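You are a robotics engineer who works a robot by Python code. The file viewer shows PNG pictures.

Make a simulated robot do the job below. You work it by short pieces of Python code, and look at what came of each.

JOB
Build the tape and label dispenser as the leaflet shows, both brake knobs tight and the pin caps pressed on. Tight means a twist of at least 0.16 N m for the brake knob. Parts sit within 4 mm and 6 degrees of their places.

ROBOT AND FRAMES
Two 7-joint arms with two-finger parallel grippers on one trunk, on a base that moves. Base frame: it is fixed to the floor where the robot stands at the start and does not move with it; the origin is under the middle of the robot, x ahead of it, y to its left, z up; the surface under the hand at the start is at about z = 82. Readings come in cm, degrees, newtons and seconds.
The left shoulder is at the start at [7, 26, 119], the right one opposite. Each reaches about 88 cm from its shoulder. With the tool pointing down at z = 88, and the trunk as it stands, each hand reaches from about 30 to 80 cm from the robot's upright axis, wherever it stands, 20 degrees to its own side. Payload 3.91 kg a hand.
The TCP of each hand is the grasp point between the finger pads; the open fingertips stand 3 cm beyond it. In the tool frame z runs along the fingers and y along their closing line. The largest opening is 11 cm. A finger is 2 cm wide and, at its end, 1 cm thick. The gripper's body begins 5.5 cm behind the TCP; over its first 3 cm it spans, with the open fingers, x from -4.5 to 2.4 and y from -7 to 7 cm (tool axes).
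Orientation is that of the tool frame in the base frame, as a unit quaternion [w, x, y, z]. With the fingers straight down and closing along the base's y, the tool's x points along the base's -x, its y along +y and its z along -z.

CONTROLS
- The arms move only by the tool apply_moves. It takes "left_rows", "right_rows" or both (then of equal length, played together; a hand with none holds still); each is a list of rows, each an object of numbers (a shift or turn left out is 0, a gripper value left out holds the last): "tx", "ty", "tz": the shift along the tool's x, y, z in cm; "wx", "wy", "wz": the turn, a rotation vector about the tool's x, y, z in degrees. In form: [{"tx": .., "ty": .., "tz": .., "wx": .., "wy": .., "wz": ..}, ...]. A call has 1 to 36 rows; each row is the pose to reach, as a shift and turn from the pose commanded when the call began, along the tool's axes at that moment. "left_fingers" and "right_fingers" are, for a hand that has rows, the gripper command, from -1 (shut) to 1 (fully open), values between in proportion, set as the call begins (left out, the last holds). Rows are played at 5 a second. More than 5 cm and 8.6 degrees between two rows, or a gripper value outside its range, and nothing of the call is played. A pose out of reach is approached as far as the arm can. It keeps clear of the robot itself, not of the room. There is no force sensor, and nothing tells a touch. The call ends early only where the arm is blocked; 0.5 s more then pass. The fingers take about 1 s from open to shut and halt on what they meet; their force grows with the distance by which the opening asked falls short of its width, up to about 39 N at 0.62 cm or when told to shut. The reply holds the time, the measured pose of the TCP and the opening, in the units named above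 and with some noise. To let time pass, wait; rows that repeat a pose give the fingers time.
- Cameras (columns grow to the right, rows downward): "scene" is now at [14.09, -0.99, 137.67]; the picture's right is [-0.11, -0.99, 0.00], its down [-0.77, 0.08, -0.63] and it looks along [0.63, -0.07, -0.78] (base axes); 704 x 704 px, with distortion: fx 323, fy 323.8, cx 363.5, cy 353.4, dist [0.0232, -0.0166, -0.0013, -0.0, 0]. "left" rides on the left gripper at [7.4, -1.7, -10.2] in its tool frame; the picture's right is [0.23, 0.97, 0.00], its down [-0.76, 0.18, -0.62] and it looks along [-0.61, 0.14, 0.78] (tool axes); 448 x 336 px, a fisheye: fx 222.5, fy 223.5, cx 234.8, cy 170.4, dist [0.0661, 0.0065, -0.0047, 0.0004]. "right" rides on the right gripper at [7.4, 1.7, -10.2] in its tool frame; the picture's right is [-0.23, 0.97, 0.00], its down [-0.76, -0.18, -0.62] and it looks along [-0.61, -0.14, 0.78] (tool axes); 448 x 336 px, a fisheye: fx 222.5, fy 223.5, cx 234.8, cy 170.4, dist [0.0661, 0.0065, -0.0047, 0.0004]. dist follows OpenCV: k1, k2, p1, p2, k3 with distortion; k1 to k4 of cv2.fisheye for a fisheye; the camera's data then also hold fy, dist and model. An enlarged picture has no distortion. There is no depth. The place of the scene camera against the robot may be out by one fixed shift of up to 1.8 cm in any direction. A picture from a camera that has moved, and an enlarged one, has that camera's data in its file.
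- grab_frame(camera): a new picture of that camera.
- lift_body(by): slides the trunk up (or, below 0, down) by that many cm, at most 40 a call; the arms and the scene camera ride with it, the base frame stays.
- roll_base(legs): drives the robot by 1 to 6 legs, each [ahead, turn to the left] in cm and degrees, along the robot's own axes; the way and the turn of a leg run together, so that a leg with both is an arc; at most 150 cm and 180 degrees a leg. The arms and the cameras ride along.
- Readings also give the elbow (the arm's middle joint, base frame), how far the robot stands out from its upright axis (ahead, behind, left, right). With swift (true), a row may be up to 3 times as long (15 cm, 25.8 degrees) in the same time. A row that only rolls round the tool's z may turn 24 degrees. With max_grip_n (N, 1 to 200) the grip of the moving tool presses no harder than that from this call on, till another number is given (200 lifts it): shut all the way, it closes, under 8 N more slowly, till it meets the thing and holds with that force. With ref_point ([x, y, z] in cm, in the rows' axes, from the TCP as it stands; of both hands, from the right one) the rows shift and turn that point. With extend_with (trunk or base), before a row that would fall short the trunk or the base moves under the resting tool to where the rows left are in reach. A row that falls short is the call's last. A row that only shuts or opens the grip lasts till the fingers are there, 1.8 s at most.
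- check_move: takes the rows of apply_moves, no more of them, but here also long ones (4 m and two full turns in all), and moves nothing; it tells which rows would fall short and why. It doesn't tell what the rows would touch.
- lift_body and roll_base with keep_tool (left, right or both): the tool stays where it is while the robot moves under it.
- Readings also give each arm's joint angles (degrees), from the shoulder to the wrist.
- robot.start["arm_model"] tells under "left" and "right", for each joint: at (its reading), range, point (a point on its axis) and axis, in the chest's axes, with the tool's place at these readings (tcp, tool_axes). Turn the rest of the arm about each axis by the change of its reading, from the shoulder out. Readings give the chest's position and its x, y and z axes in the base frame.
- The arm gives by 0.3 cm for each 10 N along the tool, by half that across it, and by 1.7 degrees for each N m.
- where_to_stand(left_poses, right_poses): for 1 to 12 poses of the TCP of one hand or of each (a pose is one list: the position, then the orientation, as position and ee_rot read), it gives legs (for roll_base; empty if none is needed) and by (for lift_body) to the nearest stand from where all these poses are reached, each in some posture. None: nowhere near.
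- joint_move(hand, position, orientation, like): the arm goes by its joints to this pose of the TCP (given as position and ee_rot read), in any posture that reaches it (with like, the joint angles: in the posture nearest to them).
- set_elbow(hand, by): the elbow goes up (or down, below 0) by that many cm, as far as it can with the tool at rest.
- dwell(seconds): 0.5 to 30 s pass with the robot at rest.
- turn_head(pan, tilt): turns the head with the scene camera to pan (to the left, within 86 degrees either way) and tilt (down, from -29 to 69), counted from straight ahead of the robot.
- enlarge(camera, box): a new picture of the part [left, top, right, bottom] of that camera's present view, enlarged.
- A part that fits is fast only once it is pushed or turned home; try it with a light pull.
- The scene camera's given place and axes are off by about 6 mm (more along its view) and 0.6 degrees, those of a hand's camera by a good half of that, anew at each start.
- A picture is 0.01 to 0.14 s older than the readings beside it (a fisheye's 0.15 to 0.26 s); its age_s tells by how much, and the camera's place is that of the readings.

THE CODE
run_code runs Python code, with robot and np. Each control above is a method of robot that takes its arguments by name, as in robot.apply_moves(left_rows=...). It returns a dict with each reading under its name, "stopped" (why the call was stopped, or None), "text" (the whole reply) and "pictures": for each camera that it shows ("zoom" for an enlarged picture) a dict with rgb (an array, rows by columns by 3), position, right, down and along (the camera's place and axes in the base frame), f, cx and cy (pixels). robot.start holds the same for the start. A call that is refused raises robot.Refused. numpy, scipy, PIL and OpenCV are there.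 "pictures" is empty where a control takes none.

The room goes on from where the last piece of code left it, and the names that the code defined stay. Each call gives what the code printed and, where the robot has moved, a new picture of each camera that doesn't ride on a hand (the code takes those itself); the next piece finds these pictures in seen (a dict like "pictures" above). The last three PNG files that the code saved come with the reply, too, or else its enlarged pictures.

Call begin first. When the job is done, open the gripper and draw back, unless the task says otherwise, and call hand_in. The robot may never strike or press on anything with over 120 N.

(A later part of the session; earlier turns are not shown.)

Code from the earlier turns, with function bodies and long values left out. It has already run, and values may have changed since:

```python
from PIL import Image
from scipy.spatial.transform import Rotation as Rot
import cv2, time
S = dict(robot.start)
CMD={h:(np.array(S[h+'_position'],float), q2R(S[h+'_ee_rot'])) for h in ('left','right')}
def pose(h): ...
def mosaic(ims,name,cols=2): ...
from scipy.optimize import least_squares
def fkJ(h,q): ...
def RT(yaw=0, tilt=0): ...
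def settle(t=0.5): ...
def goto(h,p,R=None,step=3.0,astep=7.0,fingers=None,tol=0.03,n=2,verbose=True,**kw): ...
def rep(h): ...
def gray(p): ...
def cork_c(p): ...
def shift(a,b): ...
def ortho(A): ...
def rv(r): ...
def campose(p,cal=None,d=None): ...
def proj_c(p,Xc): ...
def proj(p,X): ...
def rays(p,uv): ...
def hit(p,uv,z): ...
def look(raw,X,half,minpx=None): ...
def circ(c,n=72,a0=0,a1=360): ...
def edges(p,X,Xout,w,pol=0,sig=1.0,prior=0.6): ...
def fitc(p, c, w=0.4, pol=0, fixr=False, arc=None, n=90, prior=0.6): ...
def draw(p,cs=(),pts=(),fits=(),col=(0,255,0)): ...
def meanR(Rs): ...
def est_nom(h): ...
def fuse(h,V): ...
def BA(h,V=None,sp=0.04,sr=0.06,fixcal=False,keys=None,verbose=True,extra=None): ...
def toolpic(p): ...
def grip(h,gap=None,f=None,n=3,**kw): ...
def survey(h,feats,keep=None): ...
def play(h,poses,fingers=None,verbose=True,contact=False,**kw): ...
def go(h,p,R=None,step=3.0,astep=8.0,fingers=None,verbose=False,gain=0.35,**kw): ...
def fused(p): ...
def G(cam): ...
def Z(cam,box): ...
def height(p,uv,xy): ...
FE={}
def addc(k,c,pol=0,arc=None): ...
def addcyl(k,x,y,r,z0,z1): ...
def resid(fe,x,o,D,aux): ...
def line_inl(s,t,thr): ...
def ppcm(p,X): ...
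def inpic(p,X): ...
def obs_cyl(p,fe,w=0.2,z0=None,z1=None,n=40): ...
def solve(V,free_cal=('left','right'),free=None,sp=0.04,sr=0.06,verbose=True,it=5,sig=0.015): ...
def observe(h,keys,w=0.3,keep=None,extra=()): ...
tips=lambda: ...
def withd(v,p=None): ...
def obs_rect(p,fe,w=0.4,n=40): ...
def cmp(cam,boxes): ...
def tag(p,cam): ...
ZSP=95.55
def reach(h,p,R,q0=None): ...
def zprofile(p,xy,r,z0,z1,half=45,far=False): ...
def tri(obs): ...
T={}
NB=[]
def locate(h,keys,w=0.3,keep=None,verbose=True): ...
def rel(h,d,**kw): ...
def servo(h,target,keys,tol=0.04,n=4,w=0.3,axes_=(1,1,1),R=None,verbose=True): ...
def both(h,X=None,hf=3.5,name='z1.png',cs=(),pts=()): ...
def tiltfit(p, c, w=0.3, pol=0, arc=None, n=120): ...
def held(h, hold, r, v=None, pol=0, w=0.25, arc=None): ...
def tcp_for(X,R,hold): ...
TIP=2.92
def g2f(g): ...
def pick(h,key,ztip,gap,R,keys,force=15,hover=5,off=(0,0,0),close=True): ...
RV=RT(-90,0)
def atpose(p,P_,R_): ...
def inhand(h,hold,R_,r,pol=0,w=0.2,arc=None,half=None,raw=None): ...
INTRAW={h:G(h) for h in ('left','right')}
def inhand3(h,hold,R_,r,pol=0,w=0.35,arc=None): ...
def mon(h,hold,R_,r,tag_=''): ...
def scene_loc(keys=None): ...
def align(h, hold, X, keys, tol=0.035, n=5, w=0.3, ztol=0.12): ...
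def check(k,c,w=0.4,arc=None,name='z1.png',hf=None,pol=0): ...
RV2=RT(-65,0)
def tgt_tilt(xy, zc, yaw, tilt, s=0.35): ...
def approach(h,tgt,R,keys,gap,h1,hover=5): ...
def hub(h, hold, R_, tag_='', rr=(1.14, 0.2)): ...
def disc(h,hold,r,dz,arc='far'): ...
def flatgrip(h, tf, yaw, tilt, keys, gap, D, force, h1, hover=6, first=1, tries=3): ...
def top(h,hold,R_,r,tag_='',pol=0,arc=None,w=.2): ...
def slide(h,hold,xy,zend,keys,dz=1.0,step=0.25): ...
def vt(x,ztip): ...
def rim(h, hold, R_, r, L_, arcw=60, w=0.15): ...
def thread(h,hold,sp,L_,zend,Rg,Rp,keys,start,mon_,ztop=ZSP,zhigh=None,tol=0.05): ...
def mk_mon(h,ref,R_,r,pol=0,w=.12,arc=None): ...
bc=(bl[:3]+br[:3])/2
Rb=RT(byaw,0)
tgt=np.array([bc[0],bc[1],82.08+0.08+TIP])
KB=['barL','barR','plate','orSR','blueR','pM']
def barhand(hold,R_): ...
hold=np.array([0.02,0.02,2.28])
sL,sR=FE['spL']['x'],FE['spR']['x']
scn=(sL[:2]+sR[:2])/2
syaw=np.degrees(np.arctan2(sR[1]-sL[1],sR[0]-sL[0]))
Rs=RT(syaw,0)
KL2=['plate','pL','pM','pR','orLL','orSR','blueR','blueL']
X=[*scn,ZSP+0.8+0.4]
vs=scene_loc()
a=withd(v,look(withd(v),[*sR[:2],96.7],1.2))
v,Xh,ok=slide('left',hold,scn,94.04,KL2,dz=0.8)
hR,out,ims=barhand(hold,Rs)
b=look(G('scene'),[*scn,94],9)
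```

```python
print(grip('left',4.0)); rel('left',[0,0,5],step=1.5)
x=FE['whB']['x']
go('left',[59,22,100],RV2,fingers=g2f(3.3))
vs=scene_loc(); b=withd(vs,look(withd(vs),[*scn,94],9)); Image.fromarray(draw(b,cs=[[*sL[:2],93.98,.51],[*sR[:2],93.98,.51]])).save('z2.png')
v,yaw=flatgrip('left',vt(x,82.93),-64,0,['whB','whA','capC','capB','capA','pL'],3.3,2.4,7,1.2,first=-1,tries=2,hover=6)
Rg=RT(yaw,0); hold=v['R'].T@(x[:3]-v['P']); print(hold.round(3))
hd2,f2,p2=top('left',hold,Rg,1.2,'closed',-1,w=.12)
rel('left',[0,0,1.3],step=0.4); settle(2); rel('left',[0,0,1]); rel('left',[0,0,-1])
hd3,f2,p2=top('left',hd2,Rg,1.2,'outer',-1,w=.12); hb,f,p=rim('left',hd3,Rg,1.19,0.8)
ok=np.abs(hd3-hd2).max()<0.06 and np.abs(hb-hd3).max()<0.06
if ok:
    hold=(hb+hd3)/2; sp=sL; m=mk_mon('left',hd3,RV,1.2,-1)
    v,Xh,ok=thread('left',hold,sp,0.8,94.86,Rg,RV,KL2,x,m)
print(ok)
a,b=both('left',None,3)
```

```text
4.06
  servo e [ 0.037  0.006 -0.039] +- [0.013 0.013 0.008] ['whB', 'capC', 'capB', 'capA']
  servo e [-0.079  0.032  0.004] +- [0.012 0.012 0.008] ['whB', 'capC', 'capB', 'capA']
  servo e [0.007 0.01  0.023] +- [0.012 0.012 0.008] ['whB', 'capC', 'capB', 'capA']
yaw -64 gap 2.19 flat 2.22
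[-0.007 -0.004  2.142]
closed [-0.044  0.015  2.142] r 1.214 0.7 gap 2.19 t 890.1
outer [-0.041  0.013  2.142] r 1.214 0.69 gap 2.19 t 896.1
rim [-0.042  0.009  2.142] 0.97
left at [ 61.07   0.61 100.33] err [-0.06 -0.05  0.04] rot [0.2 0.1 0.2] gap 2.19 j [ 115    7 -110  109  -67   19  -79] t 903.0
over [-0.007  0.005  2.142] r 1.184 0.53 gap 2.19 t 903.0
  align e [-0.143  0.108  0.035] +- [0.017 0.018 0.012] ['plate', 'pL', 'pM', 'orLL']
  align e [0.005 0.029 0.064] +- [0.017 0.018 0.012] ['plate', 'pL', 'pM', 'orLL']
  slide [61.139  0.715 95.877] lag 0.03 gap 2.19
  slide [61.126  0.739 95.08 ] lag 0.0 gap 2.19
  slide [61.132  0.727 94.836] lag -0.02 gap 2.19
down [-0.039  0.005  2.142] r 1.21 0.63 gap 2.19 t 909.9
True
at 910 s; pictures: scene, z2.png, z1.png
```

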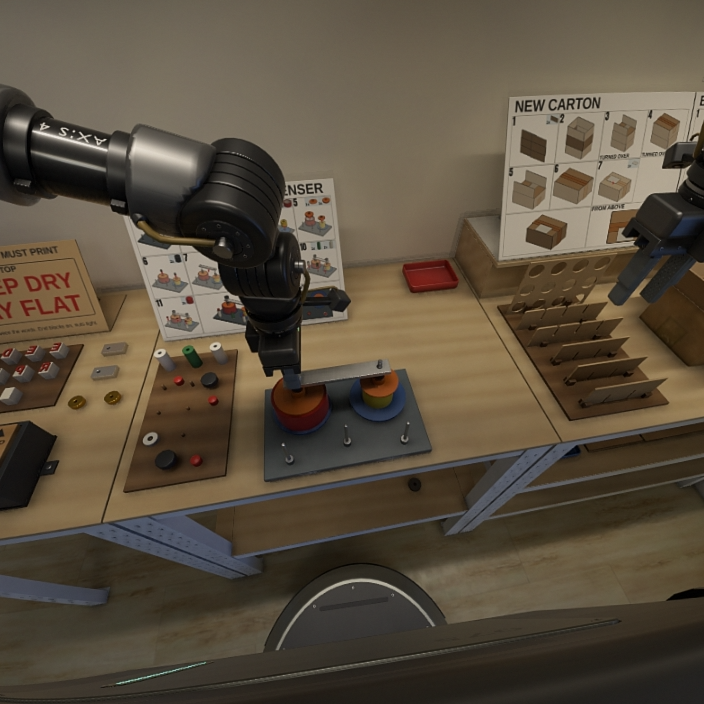

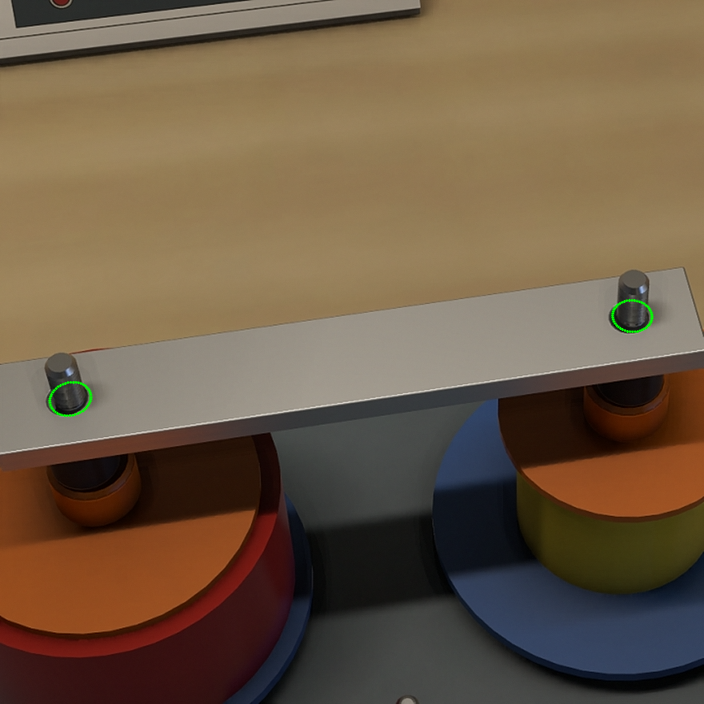

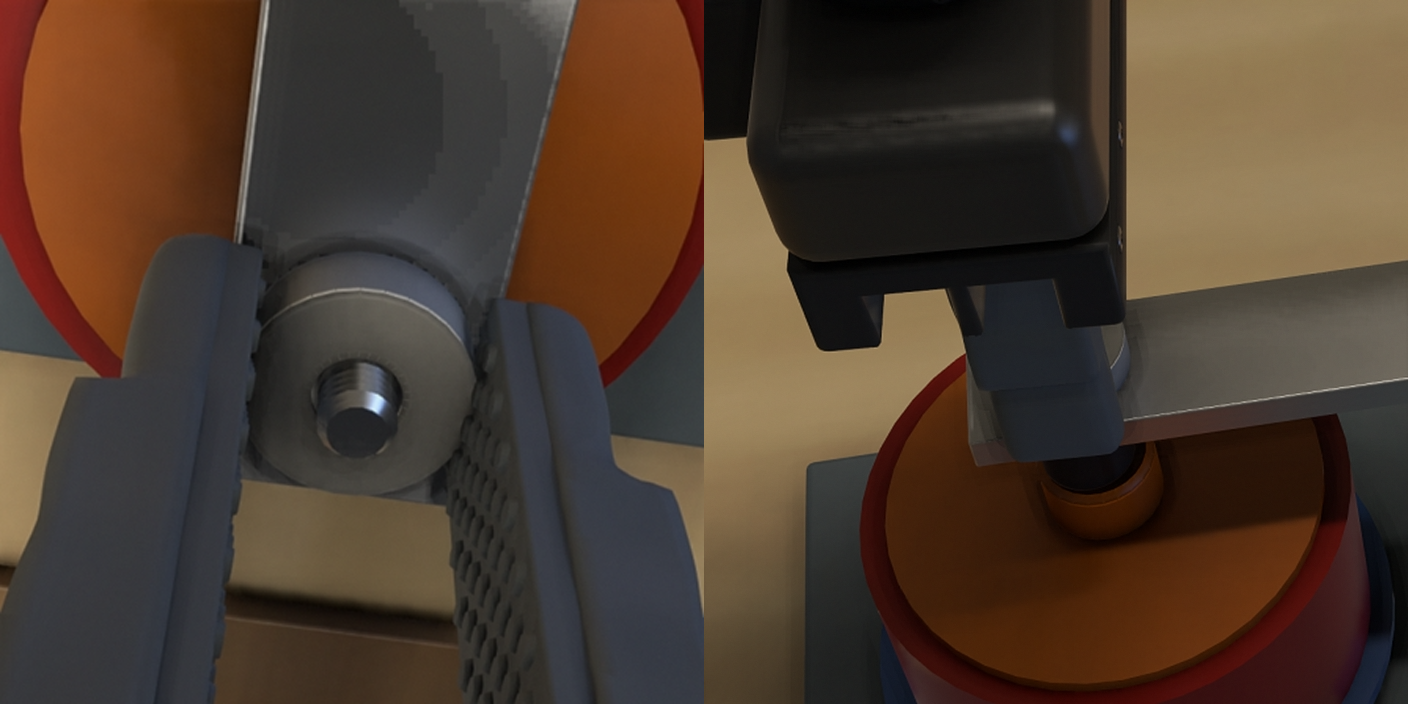

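```python
print(grip('left',3.4)); rel('left',[0,0,4],step=1.0)
x=FE['whA']['x']
go('left',[58.5,27,100],RV2,fingers=g2f(3.3))
check('whiteL',np.array([*sL[:2],94.78,1.2]),hf=3,w=.2,name='z2.png',pol=-1)
v,yaw=flatgrip('left',vt(x,82.93),-64,0,['whA','capC','capB','capA'],3.3,2.4,7,1.2,first=-1,tries=2,hover=6)
Rg=RT(yaw,0); hold=v['R'].T@(x[:3]-v['P']); print(hold.round(3))
hd2,f2,p2=top('left',hold,Rg,1.2,'closed',-1,w=.12)
rel('left',[0,0,1.3],step=0.4); settle(2); rel('left',[0,0,1]); rel('left',[0,0,-1])
hd3,f2,p2=top('left',hd2,Rg,1.2,'outer',-1,w=.12); hb,f,p=rim('left',hd3,Rg,1.19,0.8)
ok=np.abs(hd3-hd2).max()<0.06 and np.abs(hb-hd3).max()<0.06
if ok:
    hold=(hb+hd3)/2; sp=sR; m=mk_mon('left',hd3,RV,1.2,-1)
    v,Xh,ok=thread('left',hold,sp,0.8,94.86,Rg,RV,KL2,x,m)
print(ok)
a,b=both('left',None,3)
```

```text
3.4
whiteL free [61.33  0.76 94.51  1.2 ] tilt [ 0.5 -1. ] 1.0 | at z [61.13  0.71 94.78  1.2 ] off [0.01 0.01]
  servo e [-0.01   0.025  0.05 ] +- [0.015 0.013 0.006] ['whA', 'capC', 'capA']
  servo e [-0.096 -0.048  0.015] +- [0.014 0.012 0.005] ['whA', 'capC', 'capA']
  servo e [ 0.012  0.056 -0.078] +- [0.014 0.012 0.005] ['whA', 'capC', 'capA']
  servo e [-0.015 -0.047  0.039] +- [0.014 0.012 0.005] ['whA', 'capC', 'capA']
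yaw -64 gap 2.15 flat 2.22
[0.032 0.031 2.131]
closed [0.073 0.007 2.131] r 1.21 0.72 gap 2.15 t 925.3
outer [0.075 0.013 2.131] r 1.213 0.72 gap 2.15 t 931.2
rim [0.074 0.006 2.131] 0.97
left at [ 62.18 -13.64 100.24] err [ 0.06 -0.05 -0.04] rot [ 0.1 -0.1 -0.2] gap 2.15 j [ 114  -14 -109   84  -68   26  -82] t 940.7
over [0.075 0.005 2.131] r 1.211 0.69 gap 2.15 t 940.7
  align e [-0.119  0.046  0.003] +- [0.015 0.019 0.013] ['plate', 'pR', 'orSR']
  align e [ 0.073 -0.035  0.064] +- [0.015 0.019 0.013] ['plate', 'pR', 'orSR']
  align e [-0.035 -0.004  0.071] +- [0.015 0.019 0.013] ['plate', 'pM', 'pR', 'orSR']
  slide [ 62.056 -13.721  95.864] lag 0.03 gap 2.15
  slide [ 62.138 -13.691  94.963] lag -0.1 gap 2.15
  slide [ 62.182 -13.612  94.959] lag 0.1 gap 2.15
  slide [ 62.091 -13.62   94.834] lag -0.03 gap 2.15
down [0.075 0.005 2.131] r 1.211 0.71 gap 2.15 t 949.6
True
at 950 s; pictures: scene, z2.png, z1.png
```

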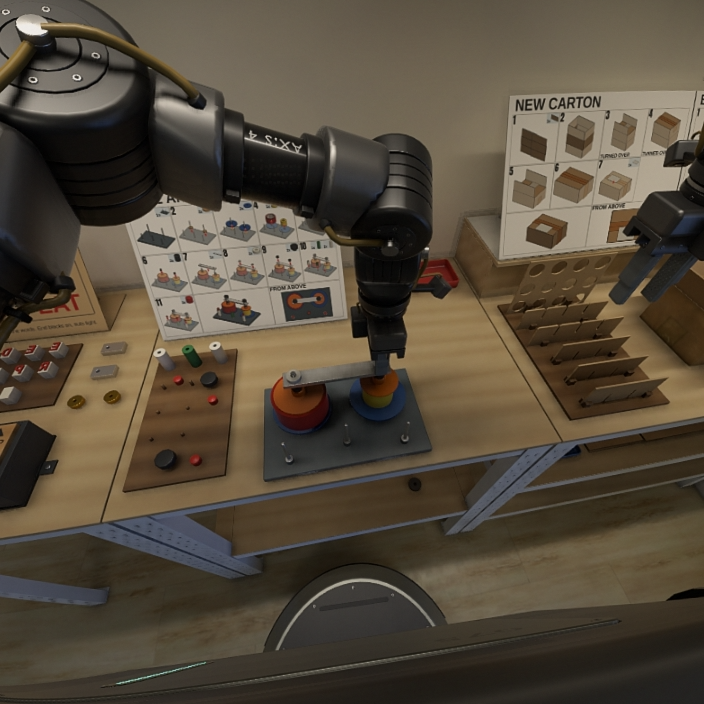

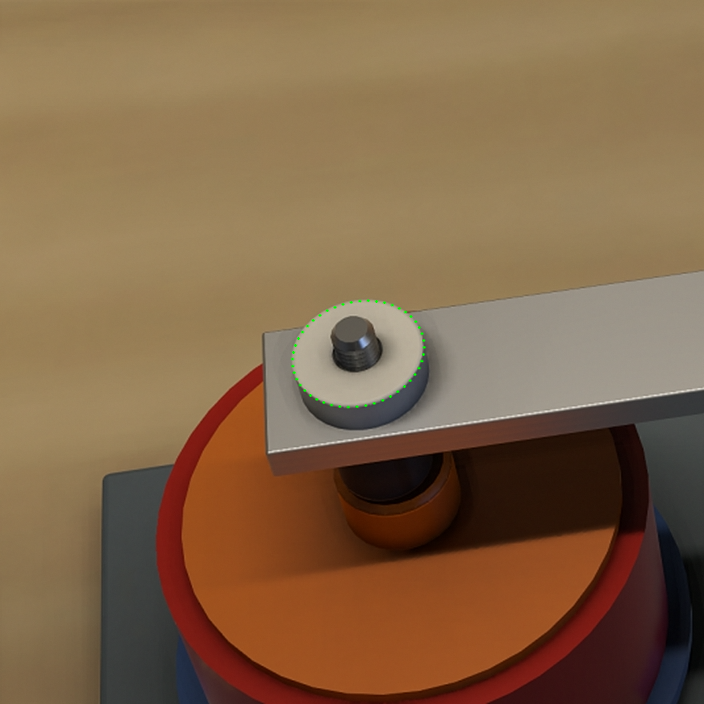

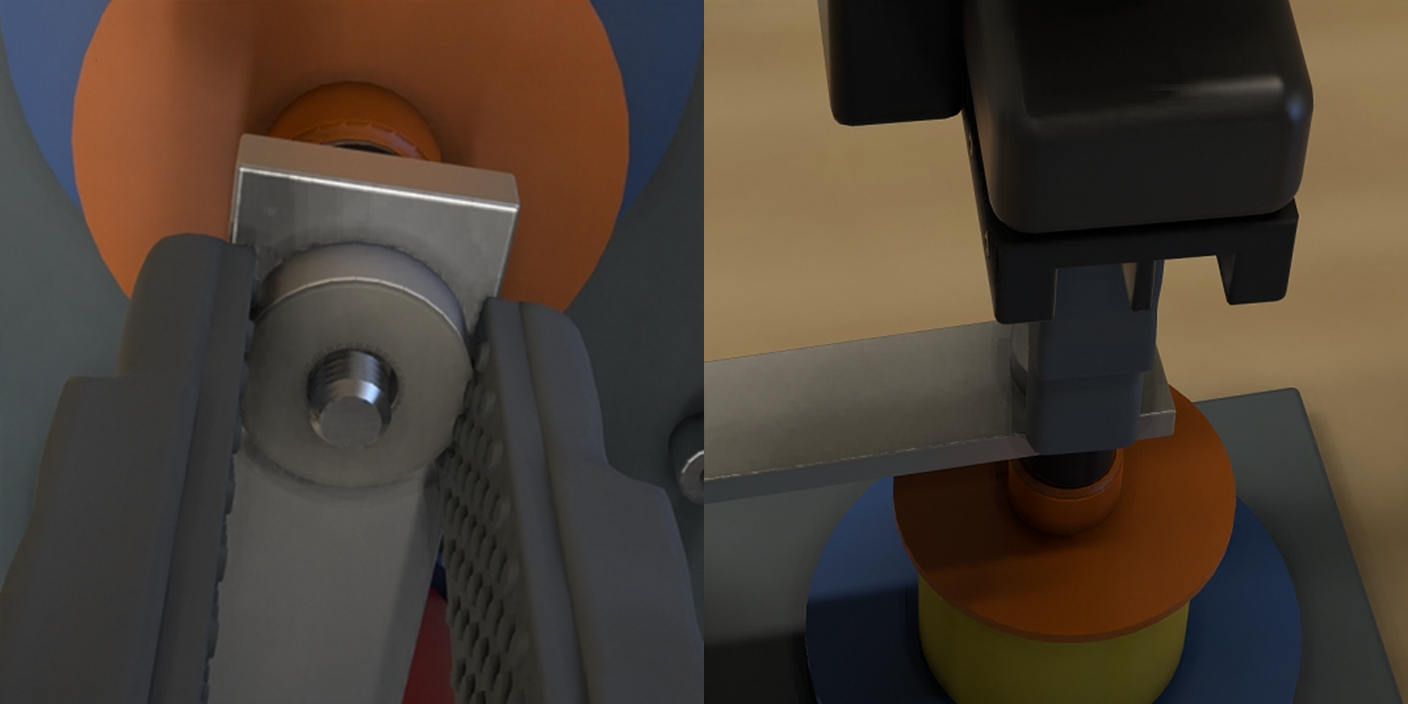

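```python
print(grip('left',3.4)); rel('left',[0,0,4],step=1.0)
go('left',[62,22,100],RV2)
check('whiteR',np.array([*sR[:2],94.78,1.2]),hf=3,w=.2,name='z2.png',pol=-1)
ims=[]
for k in ('knobA','knobB'):
    vv=[v for v in NB if v['pics'].get(k)]
    for v in vv[:4]: ims.append(np.clip(255*(v['pics'][k]['rgb']/255.)**0.6,0,255).astype(np.uint8))
mosaic(ims,'z1.png',4)
sraw=G('scene'); mosaic([np.clip(255*(look(sraw,T[k],2.5)['rgb']/255.)**0.5,0,255).astype(np.uint8) for k in ('knobA','knobB')],'z3.png')
```

```text
3.38
whiteR free [ 62.36 -13.72  94.44   1.2 ] tilt [ 0.5 -0.9] 1.0 | at z [ 62.1  -13.67  94.78   1.2 ] off [-0.01  0.  ]
at 957 s; pictures: scene, z2.png, z1.png, z3.png
```

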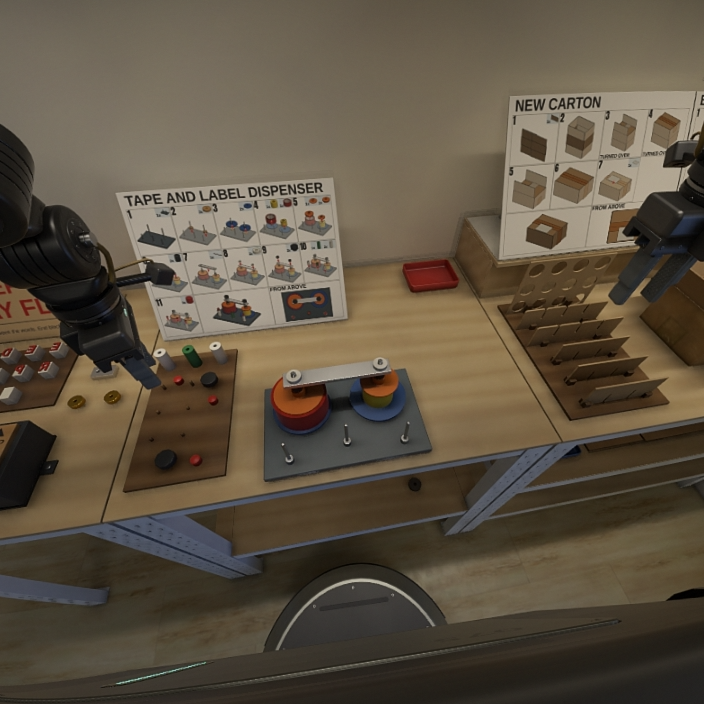

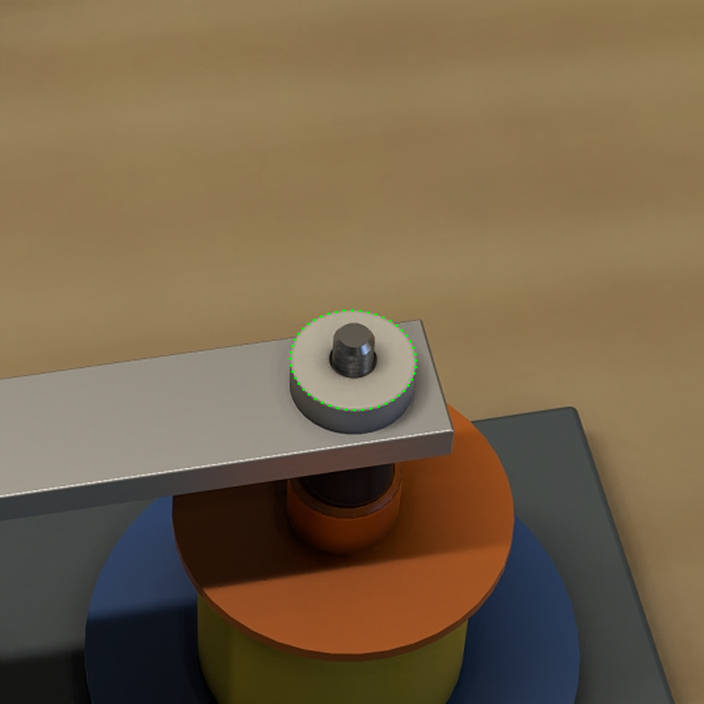

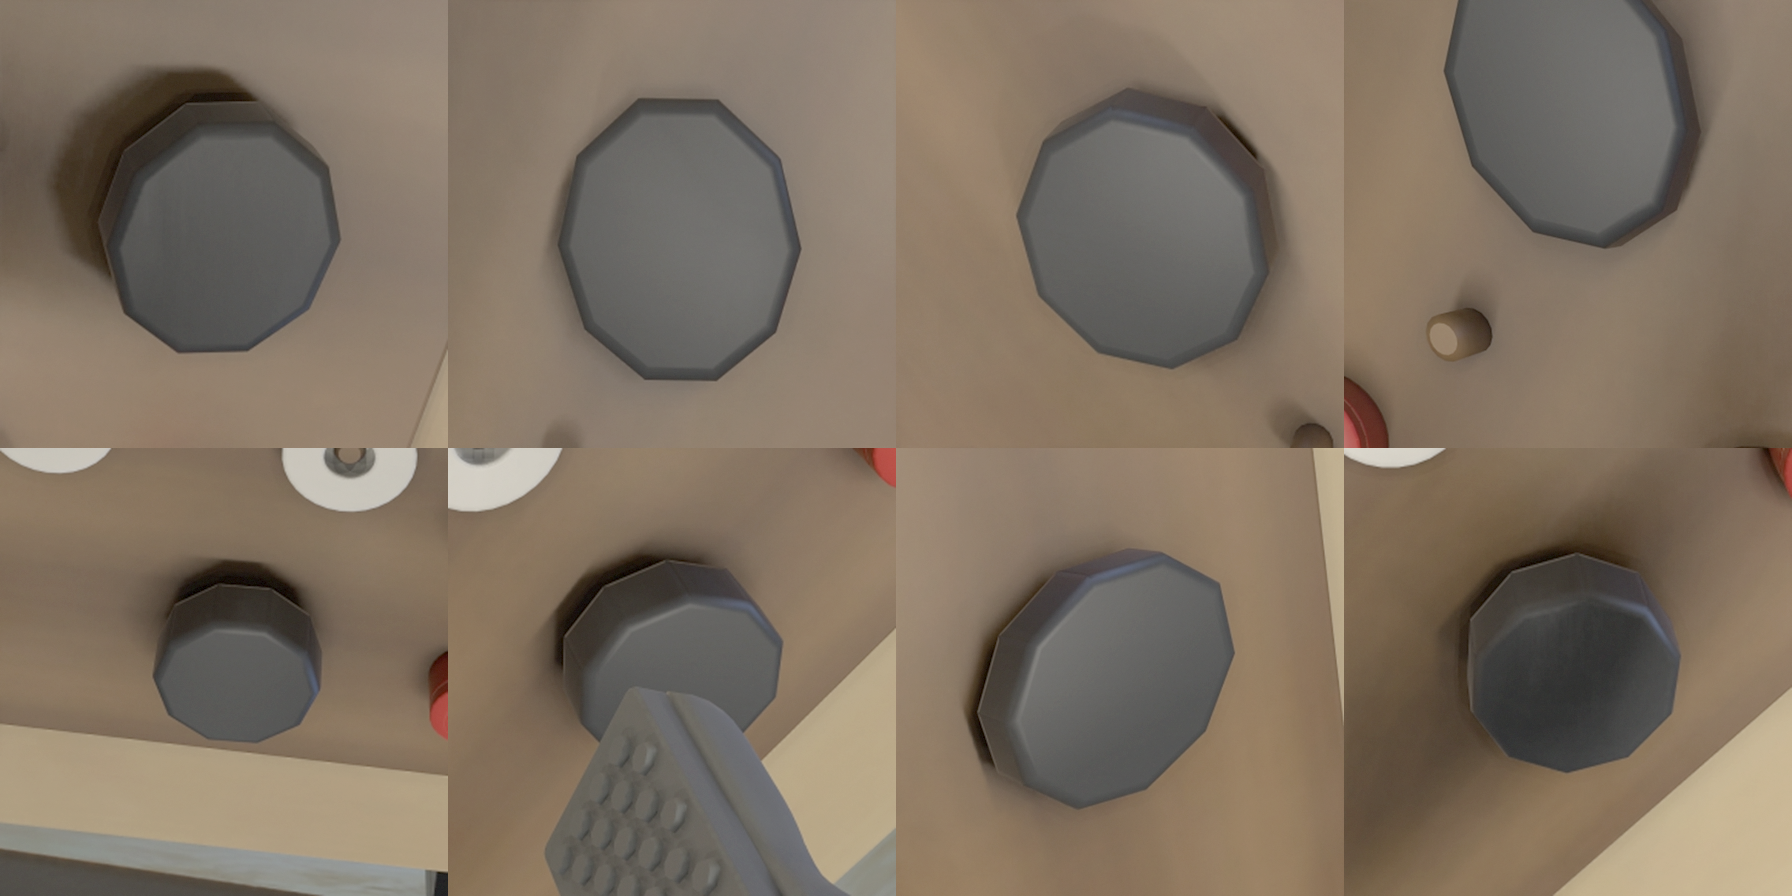

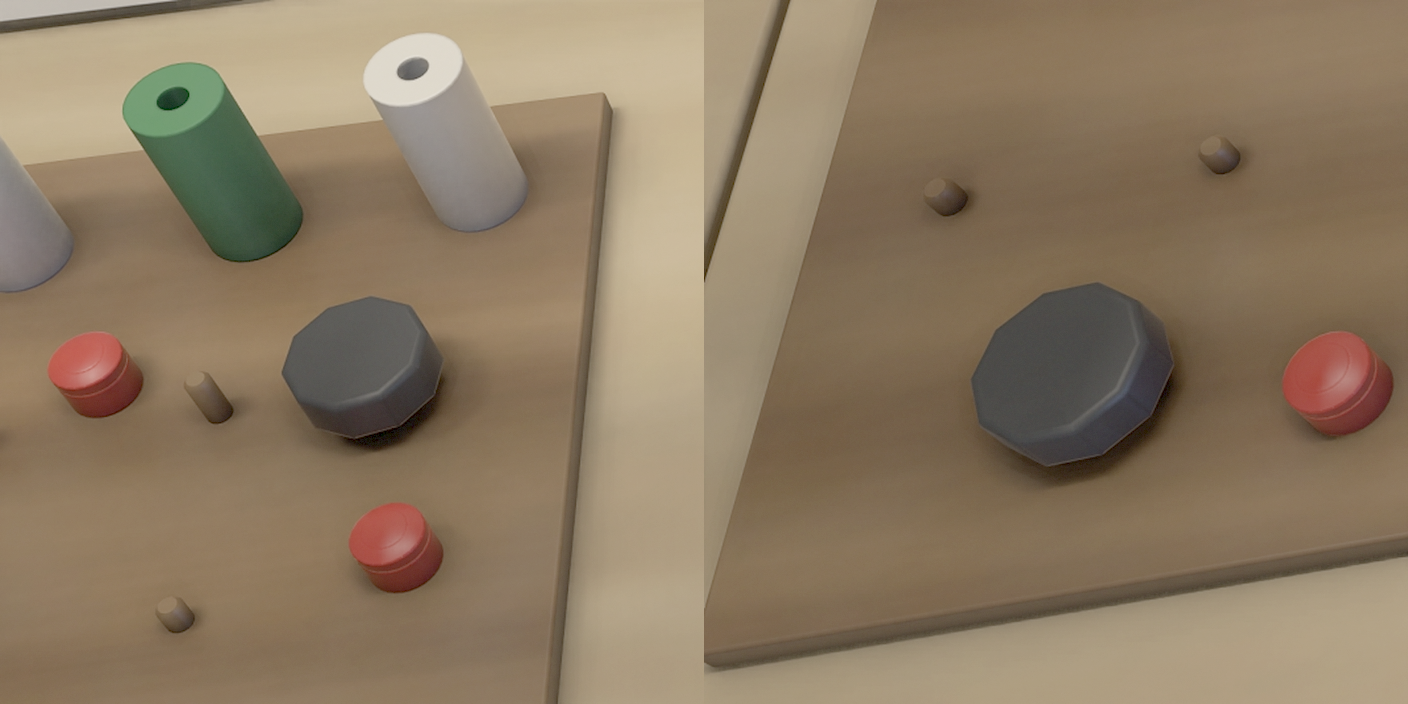

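```python
def poly_pts(x,sides,m=7,z=None):
    X=[];N=[];SS=[]
    for s_ in sides:
        a=x[3]+s_*np.pi/5; nn=np.array([np.cos(a),np.sin(a)]); tt=np.array([-nn[1],nn[0]])
        X.append(np.c_[x[:2]+nn*x[4]+np.linspace(-.36,.36,m)[:,None]*tt,np.full(m,x[2] if z is None else z)]); N.append(np.r_[nn,0])
    return X,N
def poly_obs(p,x,w=0.15,near=False,z=None):
    o=campose(p)[0]; az=np.arctan2(x[1]-o[1],x[0]-o[0]); k=ppcm(p,x[:3]); E=[];SS=[]
    for s_ in range(10):
        a=x[3]+s_*np.pi/5; nn=np.array([np.cos(a),np.sin(a)]); facing=(o[:2]-x[:2])@nn-x[4]
        if (facing<1.5 if near else facing>-0.8): continue
        X,N=poly_pts(x,[s_],z=z); e,ok,b=edges(p,X[0],X[0]+N[0]*.05,max(w*k,2.5)); E.append(e[ok]); SS+=[s_]*ok.sum()
    return (np.vstack(E),np.array(SS)) if SS else (np.zeros((0,2)),np.zeros(0))
def poly_res(p,x,e,ss,z=None):
    Q=hit(p,e,x[2] if z is None else z); a=x[3]+ss*np.pi/5; return (Q[:,0]-x[0])*np.cos(a)+(Q[:,1]-x[1])*np.sin(a)-x[4]
def poly_fit(ps,x,free=(0,1,2,3,4),ws=(.25,.15,.08,.05),zb=None):
    x=np.array(x,float); free=list(free)
    for w in ws:
        ob=[poly_obs(p,x,w) for p in ps]; nb=[poly_obs(p,x,w,True,x[2]-zb) for p in ps] if zb else []
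        def fr(y):
            xx=x.copy(); xx[free]=y
            return np.concatenate([poly_res(p,xx,*o) for p,o in zip(ps,ob) if len(o[1])]+[poly_res(p,xx,*o,z=xx[2]-zb) for p,o in zip(ps,nb) if len(o[1])])
        s=least_squares(fr,x[free],loss='cauchy',f_scale=w/5,x_scale=0.01); x[free]=s.x
    return x,ob,nb,(np.abs(s.fun)<0.025).mean()
KN={}; ims=[]
for k in ('knobA','knobB'):
    ps=[withd(v,v['pics'][k]) for v in NB if v['pics'].get(k)]
    best=None
    for th in np.radians([0,9,18,27]):
        x,ob,nb,fr_=poly_fit(ps,[*T[k][:2],84.8,th,1.6])
        if best is None or fr_>best[3]: best=(x,ob,nb,fr_)
    x,ob,nb,fr_=best; KN[k]=x; print(k,x[[0,1,2,4]].round(3),np.degrees(x[3])%36,fr_)
    for zb in (83.5,83.7):
        z=zb
        for w in (.2,.1,.05):
            nb=[poly_obs(p,x,w,True,z) for p in ps]
            s=least_squares(lambda y:np.concatenate([poly_res(p,x,*o,z=y[0]) for p,o in zip(ps,nb) if len(o[1])]),[z],loss='cauchy',f_scale=0.02); z=s.x[0]
        print('  bottom',z,(np.abs(s.fun)<0.025).mean())
    ims+=[draw(p,fits=[dict(e=o[0]),dict(e=o2[0])]) for p,o,o2 in zip(ps,ob,nb)][:4]
mosaic(ims,'z1.png',4)
```

```text
knobA [69.751 19.21  84.768  1.508] 14.063686855075316 1.0
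  bottom 83.6324639938795 0.9186046511627907
  bottom 83.63246964199956 0.9186046511627907
knobB [53.945 23.414 84.789  1.499] 6.63704373266621 0.9924812030075187
  bottom 83.63019978253179 0.9795918367346939
  bottom 83.63027437514005 0.9795918367346939
at 957 s; pictures: z1.png
```

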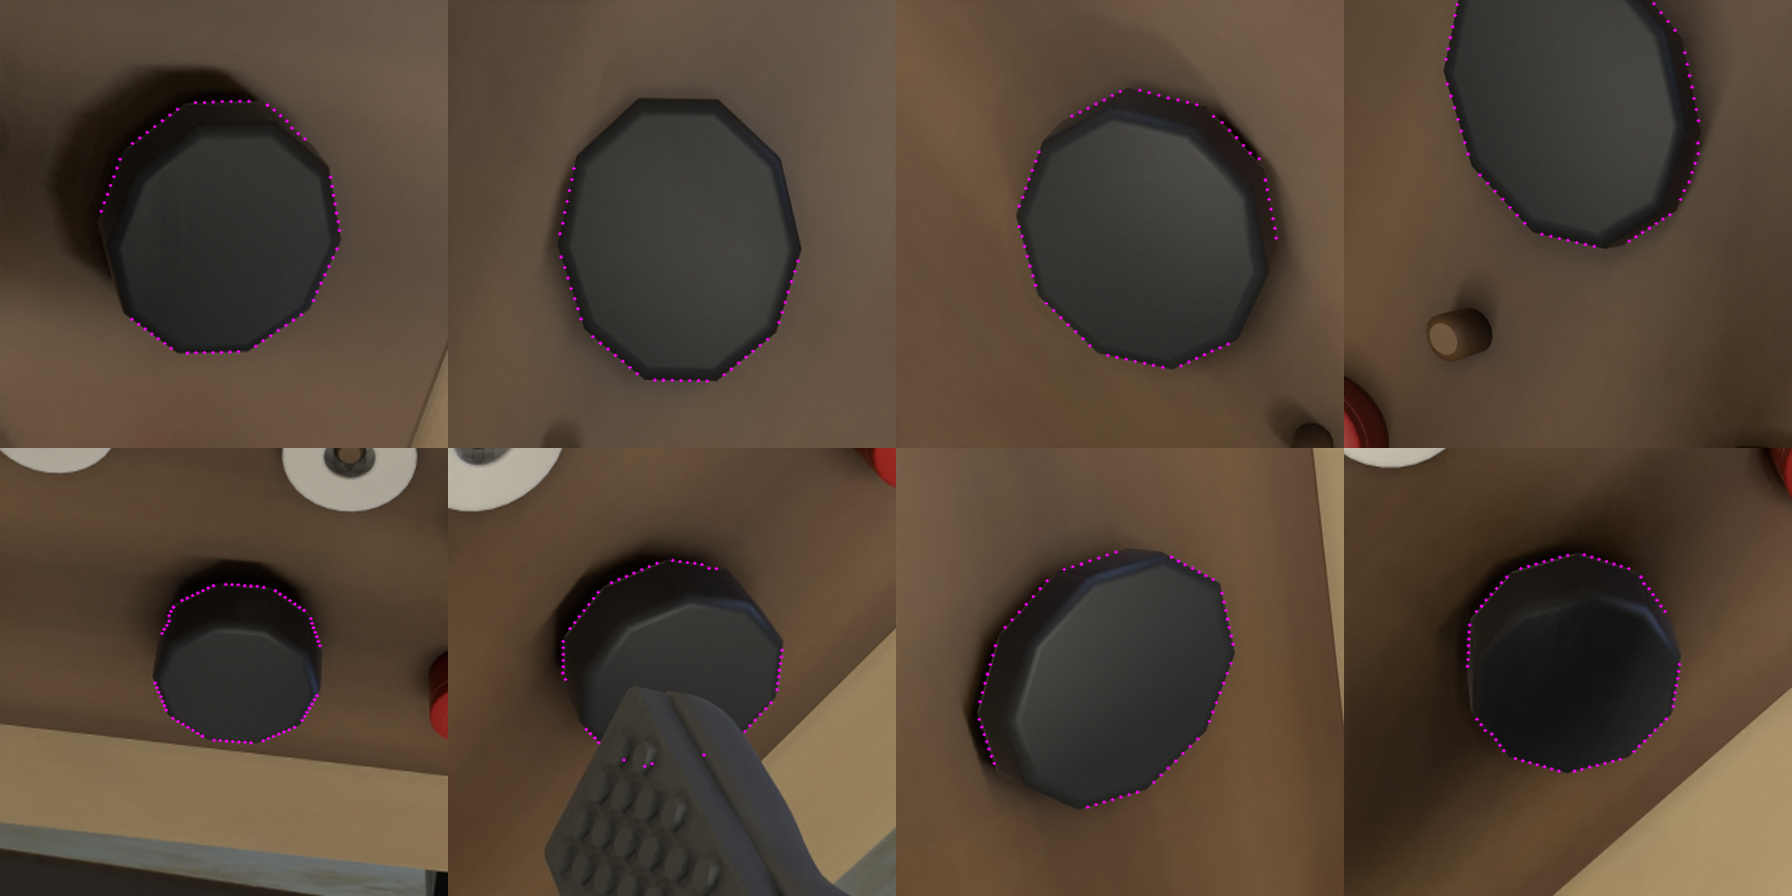

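```python
def knobhand(h,hold,R_,tag_='',th=None,free=(0,1,3)):
    # hold: top-silhouette centre in tool frame; returns centre and angle of the flats against the closing line
    raw=atpose(INTRAW[h],np.zeros(3),R_); X=R_@hold; p=atpose(look(raw,X-[0,0,.5],2.1),np.zeros(3),R_)
    a0=np.arctan2(R_[1,1],R_[0,1]); best=None
    for t in ([th] if th is not None else [0,-9,9,18]):
        x,ob,nb,fr_=poly_fit([p],[*X,a0+np.radians(t),1.504],free=free,ws=(.15,.08,.05),zb=1.15)
        if best is None or fr_>best[3]+0.02: best=(x,ob,nb,fr_)
    x,ob,nb,fr_=best; hd=R_.T@x[:3]; ang=(np.degrees(x[3]-a0)+18)%36-18
    if tag_ is not None: print(tag_,hd.round(3),'ang',round(ang,2),'inl',round(fr_,2),'gap',S[h+'_finger_gap'])
    return hd,ang,draw(p,fits=[dict(e=ob[0][0]),dict(e=nb[0][0])])
x=KN['knobB']; x[2]=84.78; yaw=np.degrees(x[3])%36-90; print(yaw); Rg=RT(yaw,0)
KB=['capC','capB','capA','pL','plate','rolC','rolCh']
tgt=np.array([x[0],x[1],83.55+TIP])
v=approach('left',tgt,Rg,KB,4.1,1.8,hover=6)
hold=v['R'].T@(x[:3]-v['P']); print(hold.round(3)); hd,ang,im0=knobhand('left',hold,Rg,'open')
print(grip('left',f=-1,max_grip_n=10))
hd,ang,im1=knobhand('left',hd,Rg,'closed')
rel('left',[0,0,1.5],step=0.4); settle(2); rel('left',[0,0,1]); rel('left',[0,0,-1])
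hd,ang,im2=knobhand('left',hd,Rg,'lifted')
mosaic([im0,im1,im2],'z1.png',3)
```

```text
-83.36295626733379
  servo e [ 0.093 -0.034  0.054] +- [0.014 0.013 0.011] ['capC', 'capB', 'capA']
  servo e [-0.051 -0.028  0.012] +- [0.013 0.012 0.01 ] ['capC', 'capB', 'capA']
[0.024 0.059 1.678]
open [0.031 0.062 1.678] ang -0.81 inl 0.95 gap 4.09
3.09
closed [0.034 0.003 1.678] ang -1.46 inl 0.93 gap 3.09
lifted [0.036 0.015 1.678] ang 0.01 inl 0.95 gap 3.09
at 970 s; pictures: scene, z1.png
```

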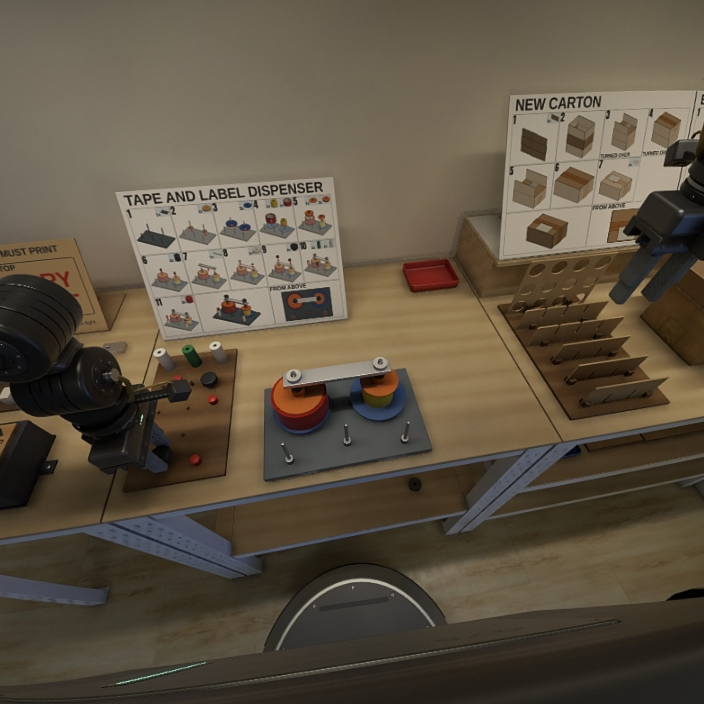

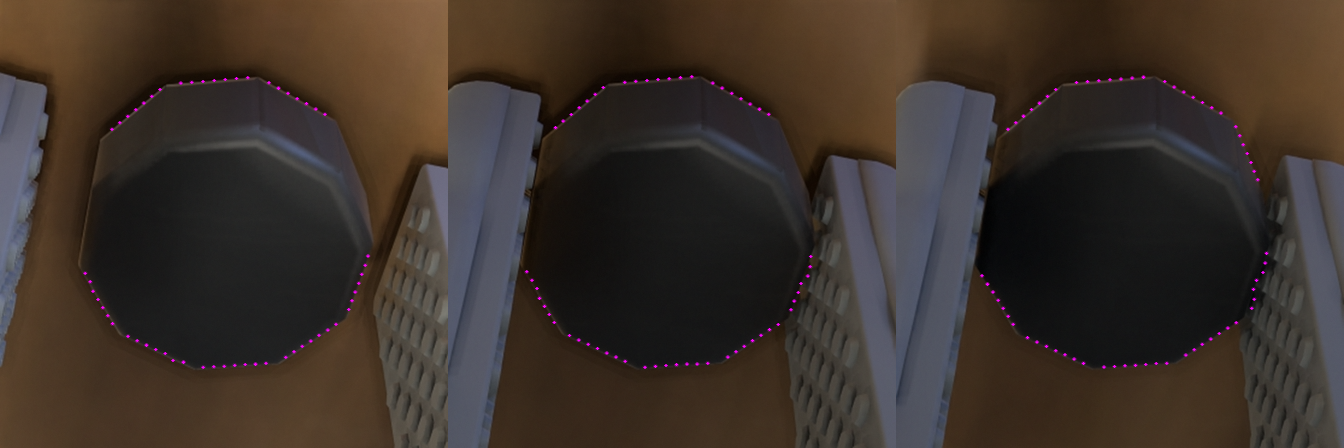

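```python
hold=np.array([0.035,0.01,1.678]); sp=sL
addc('whiteL',[61.13,.71,94.78,1.2],-1); addc('whiteR',[62.1,-13.67,94.78,1.2],-1)
KL3=['plate','pL','pM','pR','orLL','orSR','whiteR','capB','capC','capA']
go('left',tcp_for([x[0],x[1],99.5],Rg,hold),Rg,step=1.5)
go('left',tcp_for([sp[0],10,99.5],RT(20),hold),RT(20),step=1.5,astep=6)
Y=135; Rp=RT(Y)
r=go('left',tcp_for([sp[0],sp[1],99.5],Rp,hold),Rp,step=1.5,astep=6,verbose=True)
hd,ang,im=knobhand('left',hold,Rp,'over',0)
if not r['stopped'] and np.abs(hd-hold).max()<0.06:
    X=[sp[0],sp[1],97.44+0.3]
    go('left',tcp_for(X,Rp,hold),Rp,step=0.6)
    v,e=align('left',hold,X,KL3,tol=0.04)
    print('rot err',Rot.from_matrix(v['R']@Rp.T).as_rotvec(degrees=True).round(2))
a,b=both('left',None,3)
```

```text
left at [ 61.09   0.65 101.14] err [-0.04 -0.02 -0.04] rot [ 0.2  0.2 -0.3] gap 3.09 j [ 115    8 -107  108  -70   20  144] t 982.0
over [0.024 0.014 1.678] ang 0.01 inl 0.79 gap 3.09
  align e [-0.04   0.063 -0.082] +- [0.017 0.016 0.008] ['plate', 'pM', 'pR', 'orSR', 'capB', 'capA']
  align e [-0.057 -0.037  0.003] +- [0.017 0.015 0.008] ['plate', 'pM', 'pR', 'orSR', 'capB', 'capA']
  align e [-0.013 -0.012  0.033] +- [0.016 0.011 0.008] ['plate', 'pM', 'pR', 'orLL', 'orSR', 'capB', 'capA']
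rot err [-0.01  0.11  0.24]
at 985 s; pictures: scene, z1.png
```

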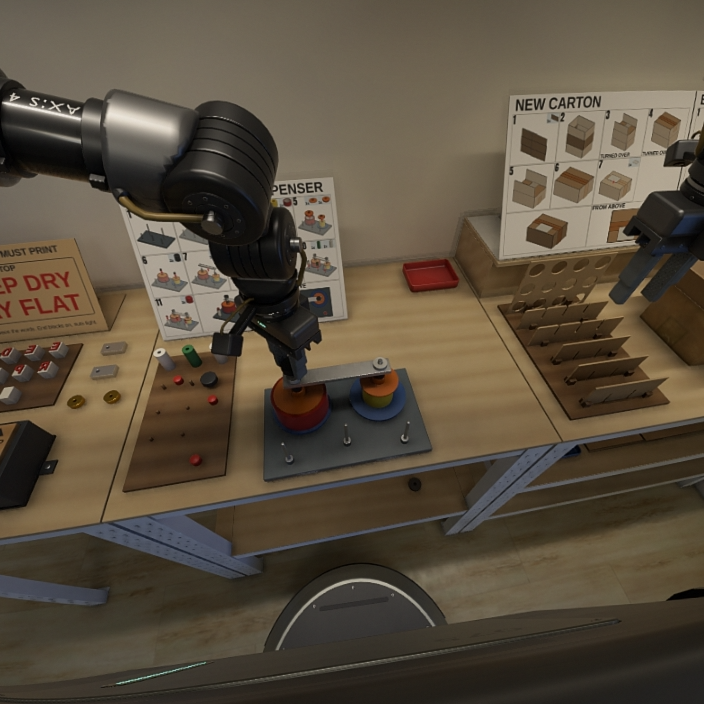

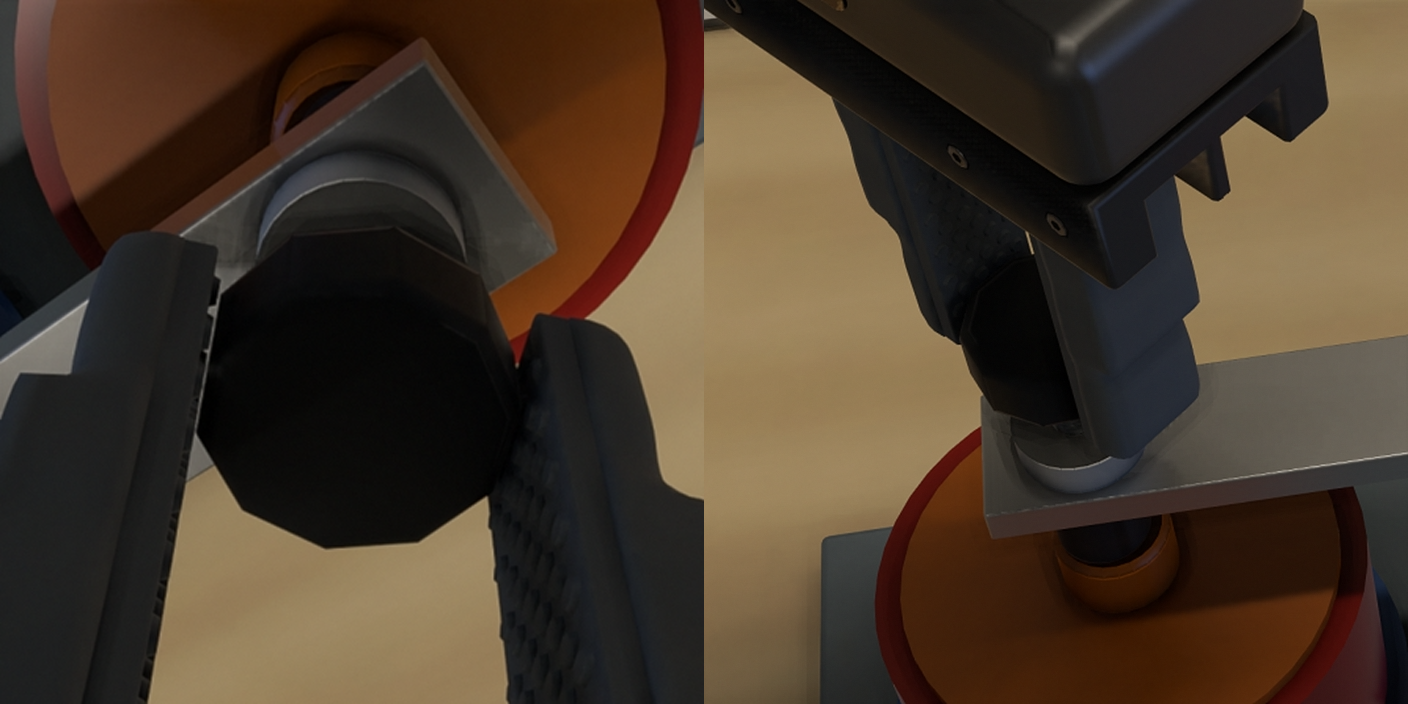

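```python
def kstate(h,hold,R_,keys,tag_='',ang0=0):
    v=locate(h,keys,verbose=False); hd,ang,im=knobhand(h,hold,R_,None,ang0); Xh=v['P']+v['R']@hd
    yl=Rot.from_matrix(v['R']@CMD[h][1].T).as_rotvec(degrees=True); ym=Rot.from_matrix(pose(h)[1]@CMD[h][1].T).as_rotvec(degrees=True)
    print(tag_,'knob',Xh.round(3),'hand-cmd',(v['P']-CMD[h][0]).round(2),'rot',yl.round(2),'rd',ym[2].round(2),'in hand',hd[:2].round(3),round(ang,1),'gap',S[h+'_finger_gap'],'+-',v['cov'][2].round(3))
    return v,Xh,hd,ang,im
hold=np.array([0.028,0.012,1.678])
v,Xh,hd,ang,im=kstate('left',hold,Rp,KL3,'start'); z0=v['P'][2]-CMD['left'][0][2]
for i in range(8):
    rel('left',[0,0,-0.15]); v,Xh,hd,ang,im=kstate('left',hold,Rp,KL3,i)
    if v['P'][2]-CMD['left'][0][2]-z0>0.17 or np.abs(hd-hold).max()>0.08: break
a,b=both('left',None,3)
```

```text
start knob [61.143  0.706 97.702] hand-cmd [ 0.09 -0.    0.03] rot [-0.03  0.06  0.16] rd 0.12 in hand [0.025 0.013] 0.1 gap 3.09 +- 0.008
0 knob [61.081  0.656 97.561] hand-cmd [ 0.04 -0.05  0.04] rot [0.04 0.18 0.18] rd 0.12 in hand [0.025 0.012] 0.2 gap 3.09 +- 0.008
1 knob [61.095  0.661 97.395] hand-cmd [ 0.05 -0.05  0.02] rot [0.04 0.12 0.19] rd 0.12 in hand [0.029 0.011] 0.2 gap 3.09 +- 0.008
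2 knob [61.104  0.724 97.276] hand-cmd [0.08 0.   0.05] rot [0.06 0.12 0.18] rd 0.12 in hand [0.047 0.009] 0.6 gap 3.09 +- 0.008
3 knob [61.109  0.722 97.28 ] hand-cmd [0.08 0.   0.21] rot [0.05 0.12 0.17] rd 0.12 in hand [0.047 0.01 ] 0.6 gap 3.09 +- 0.009
at 989 s; pictures: scene, z1.png
```

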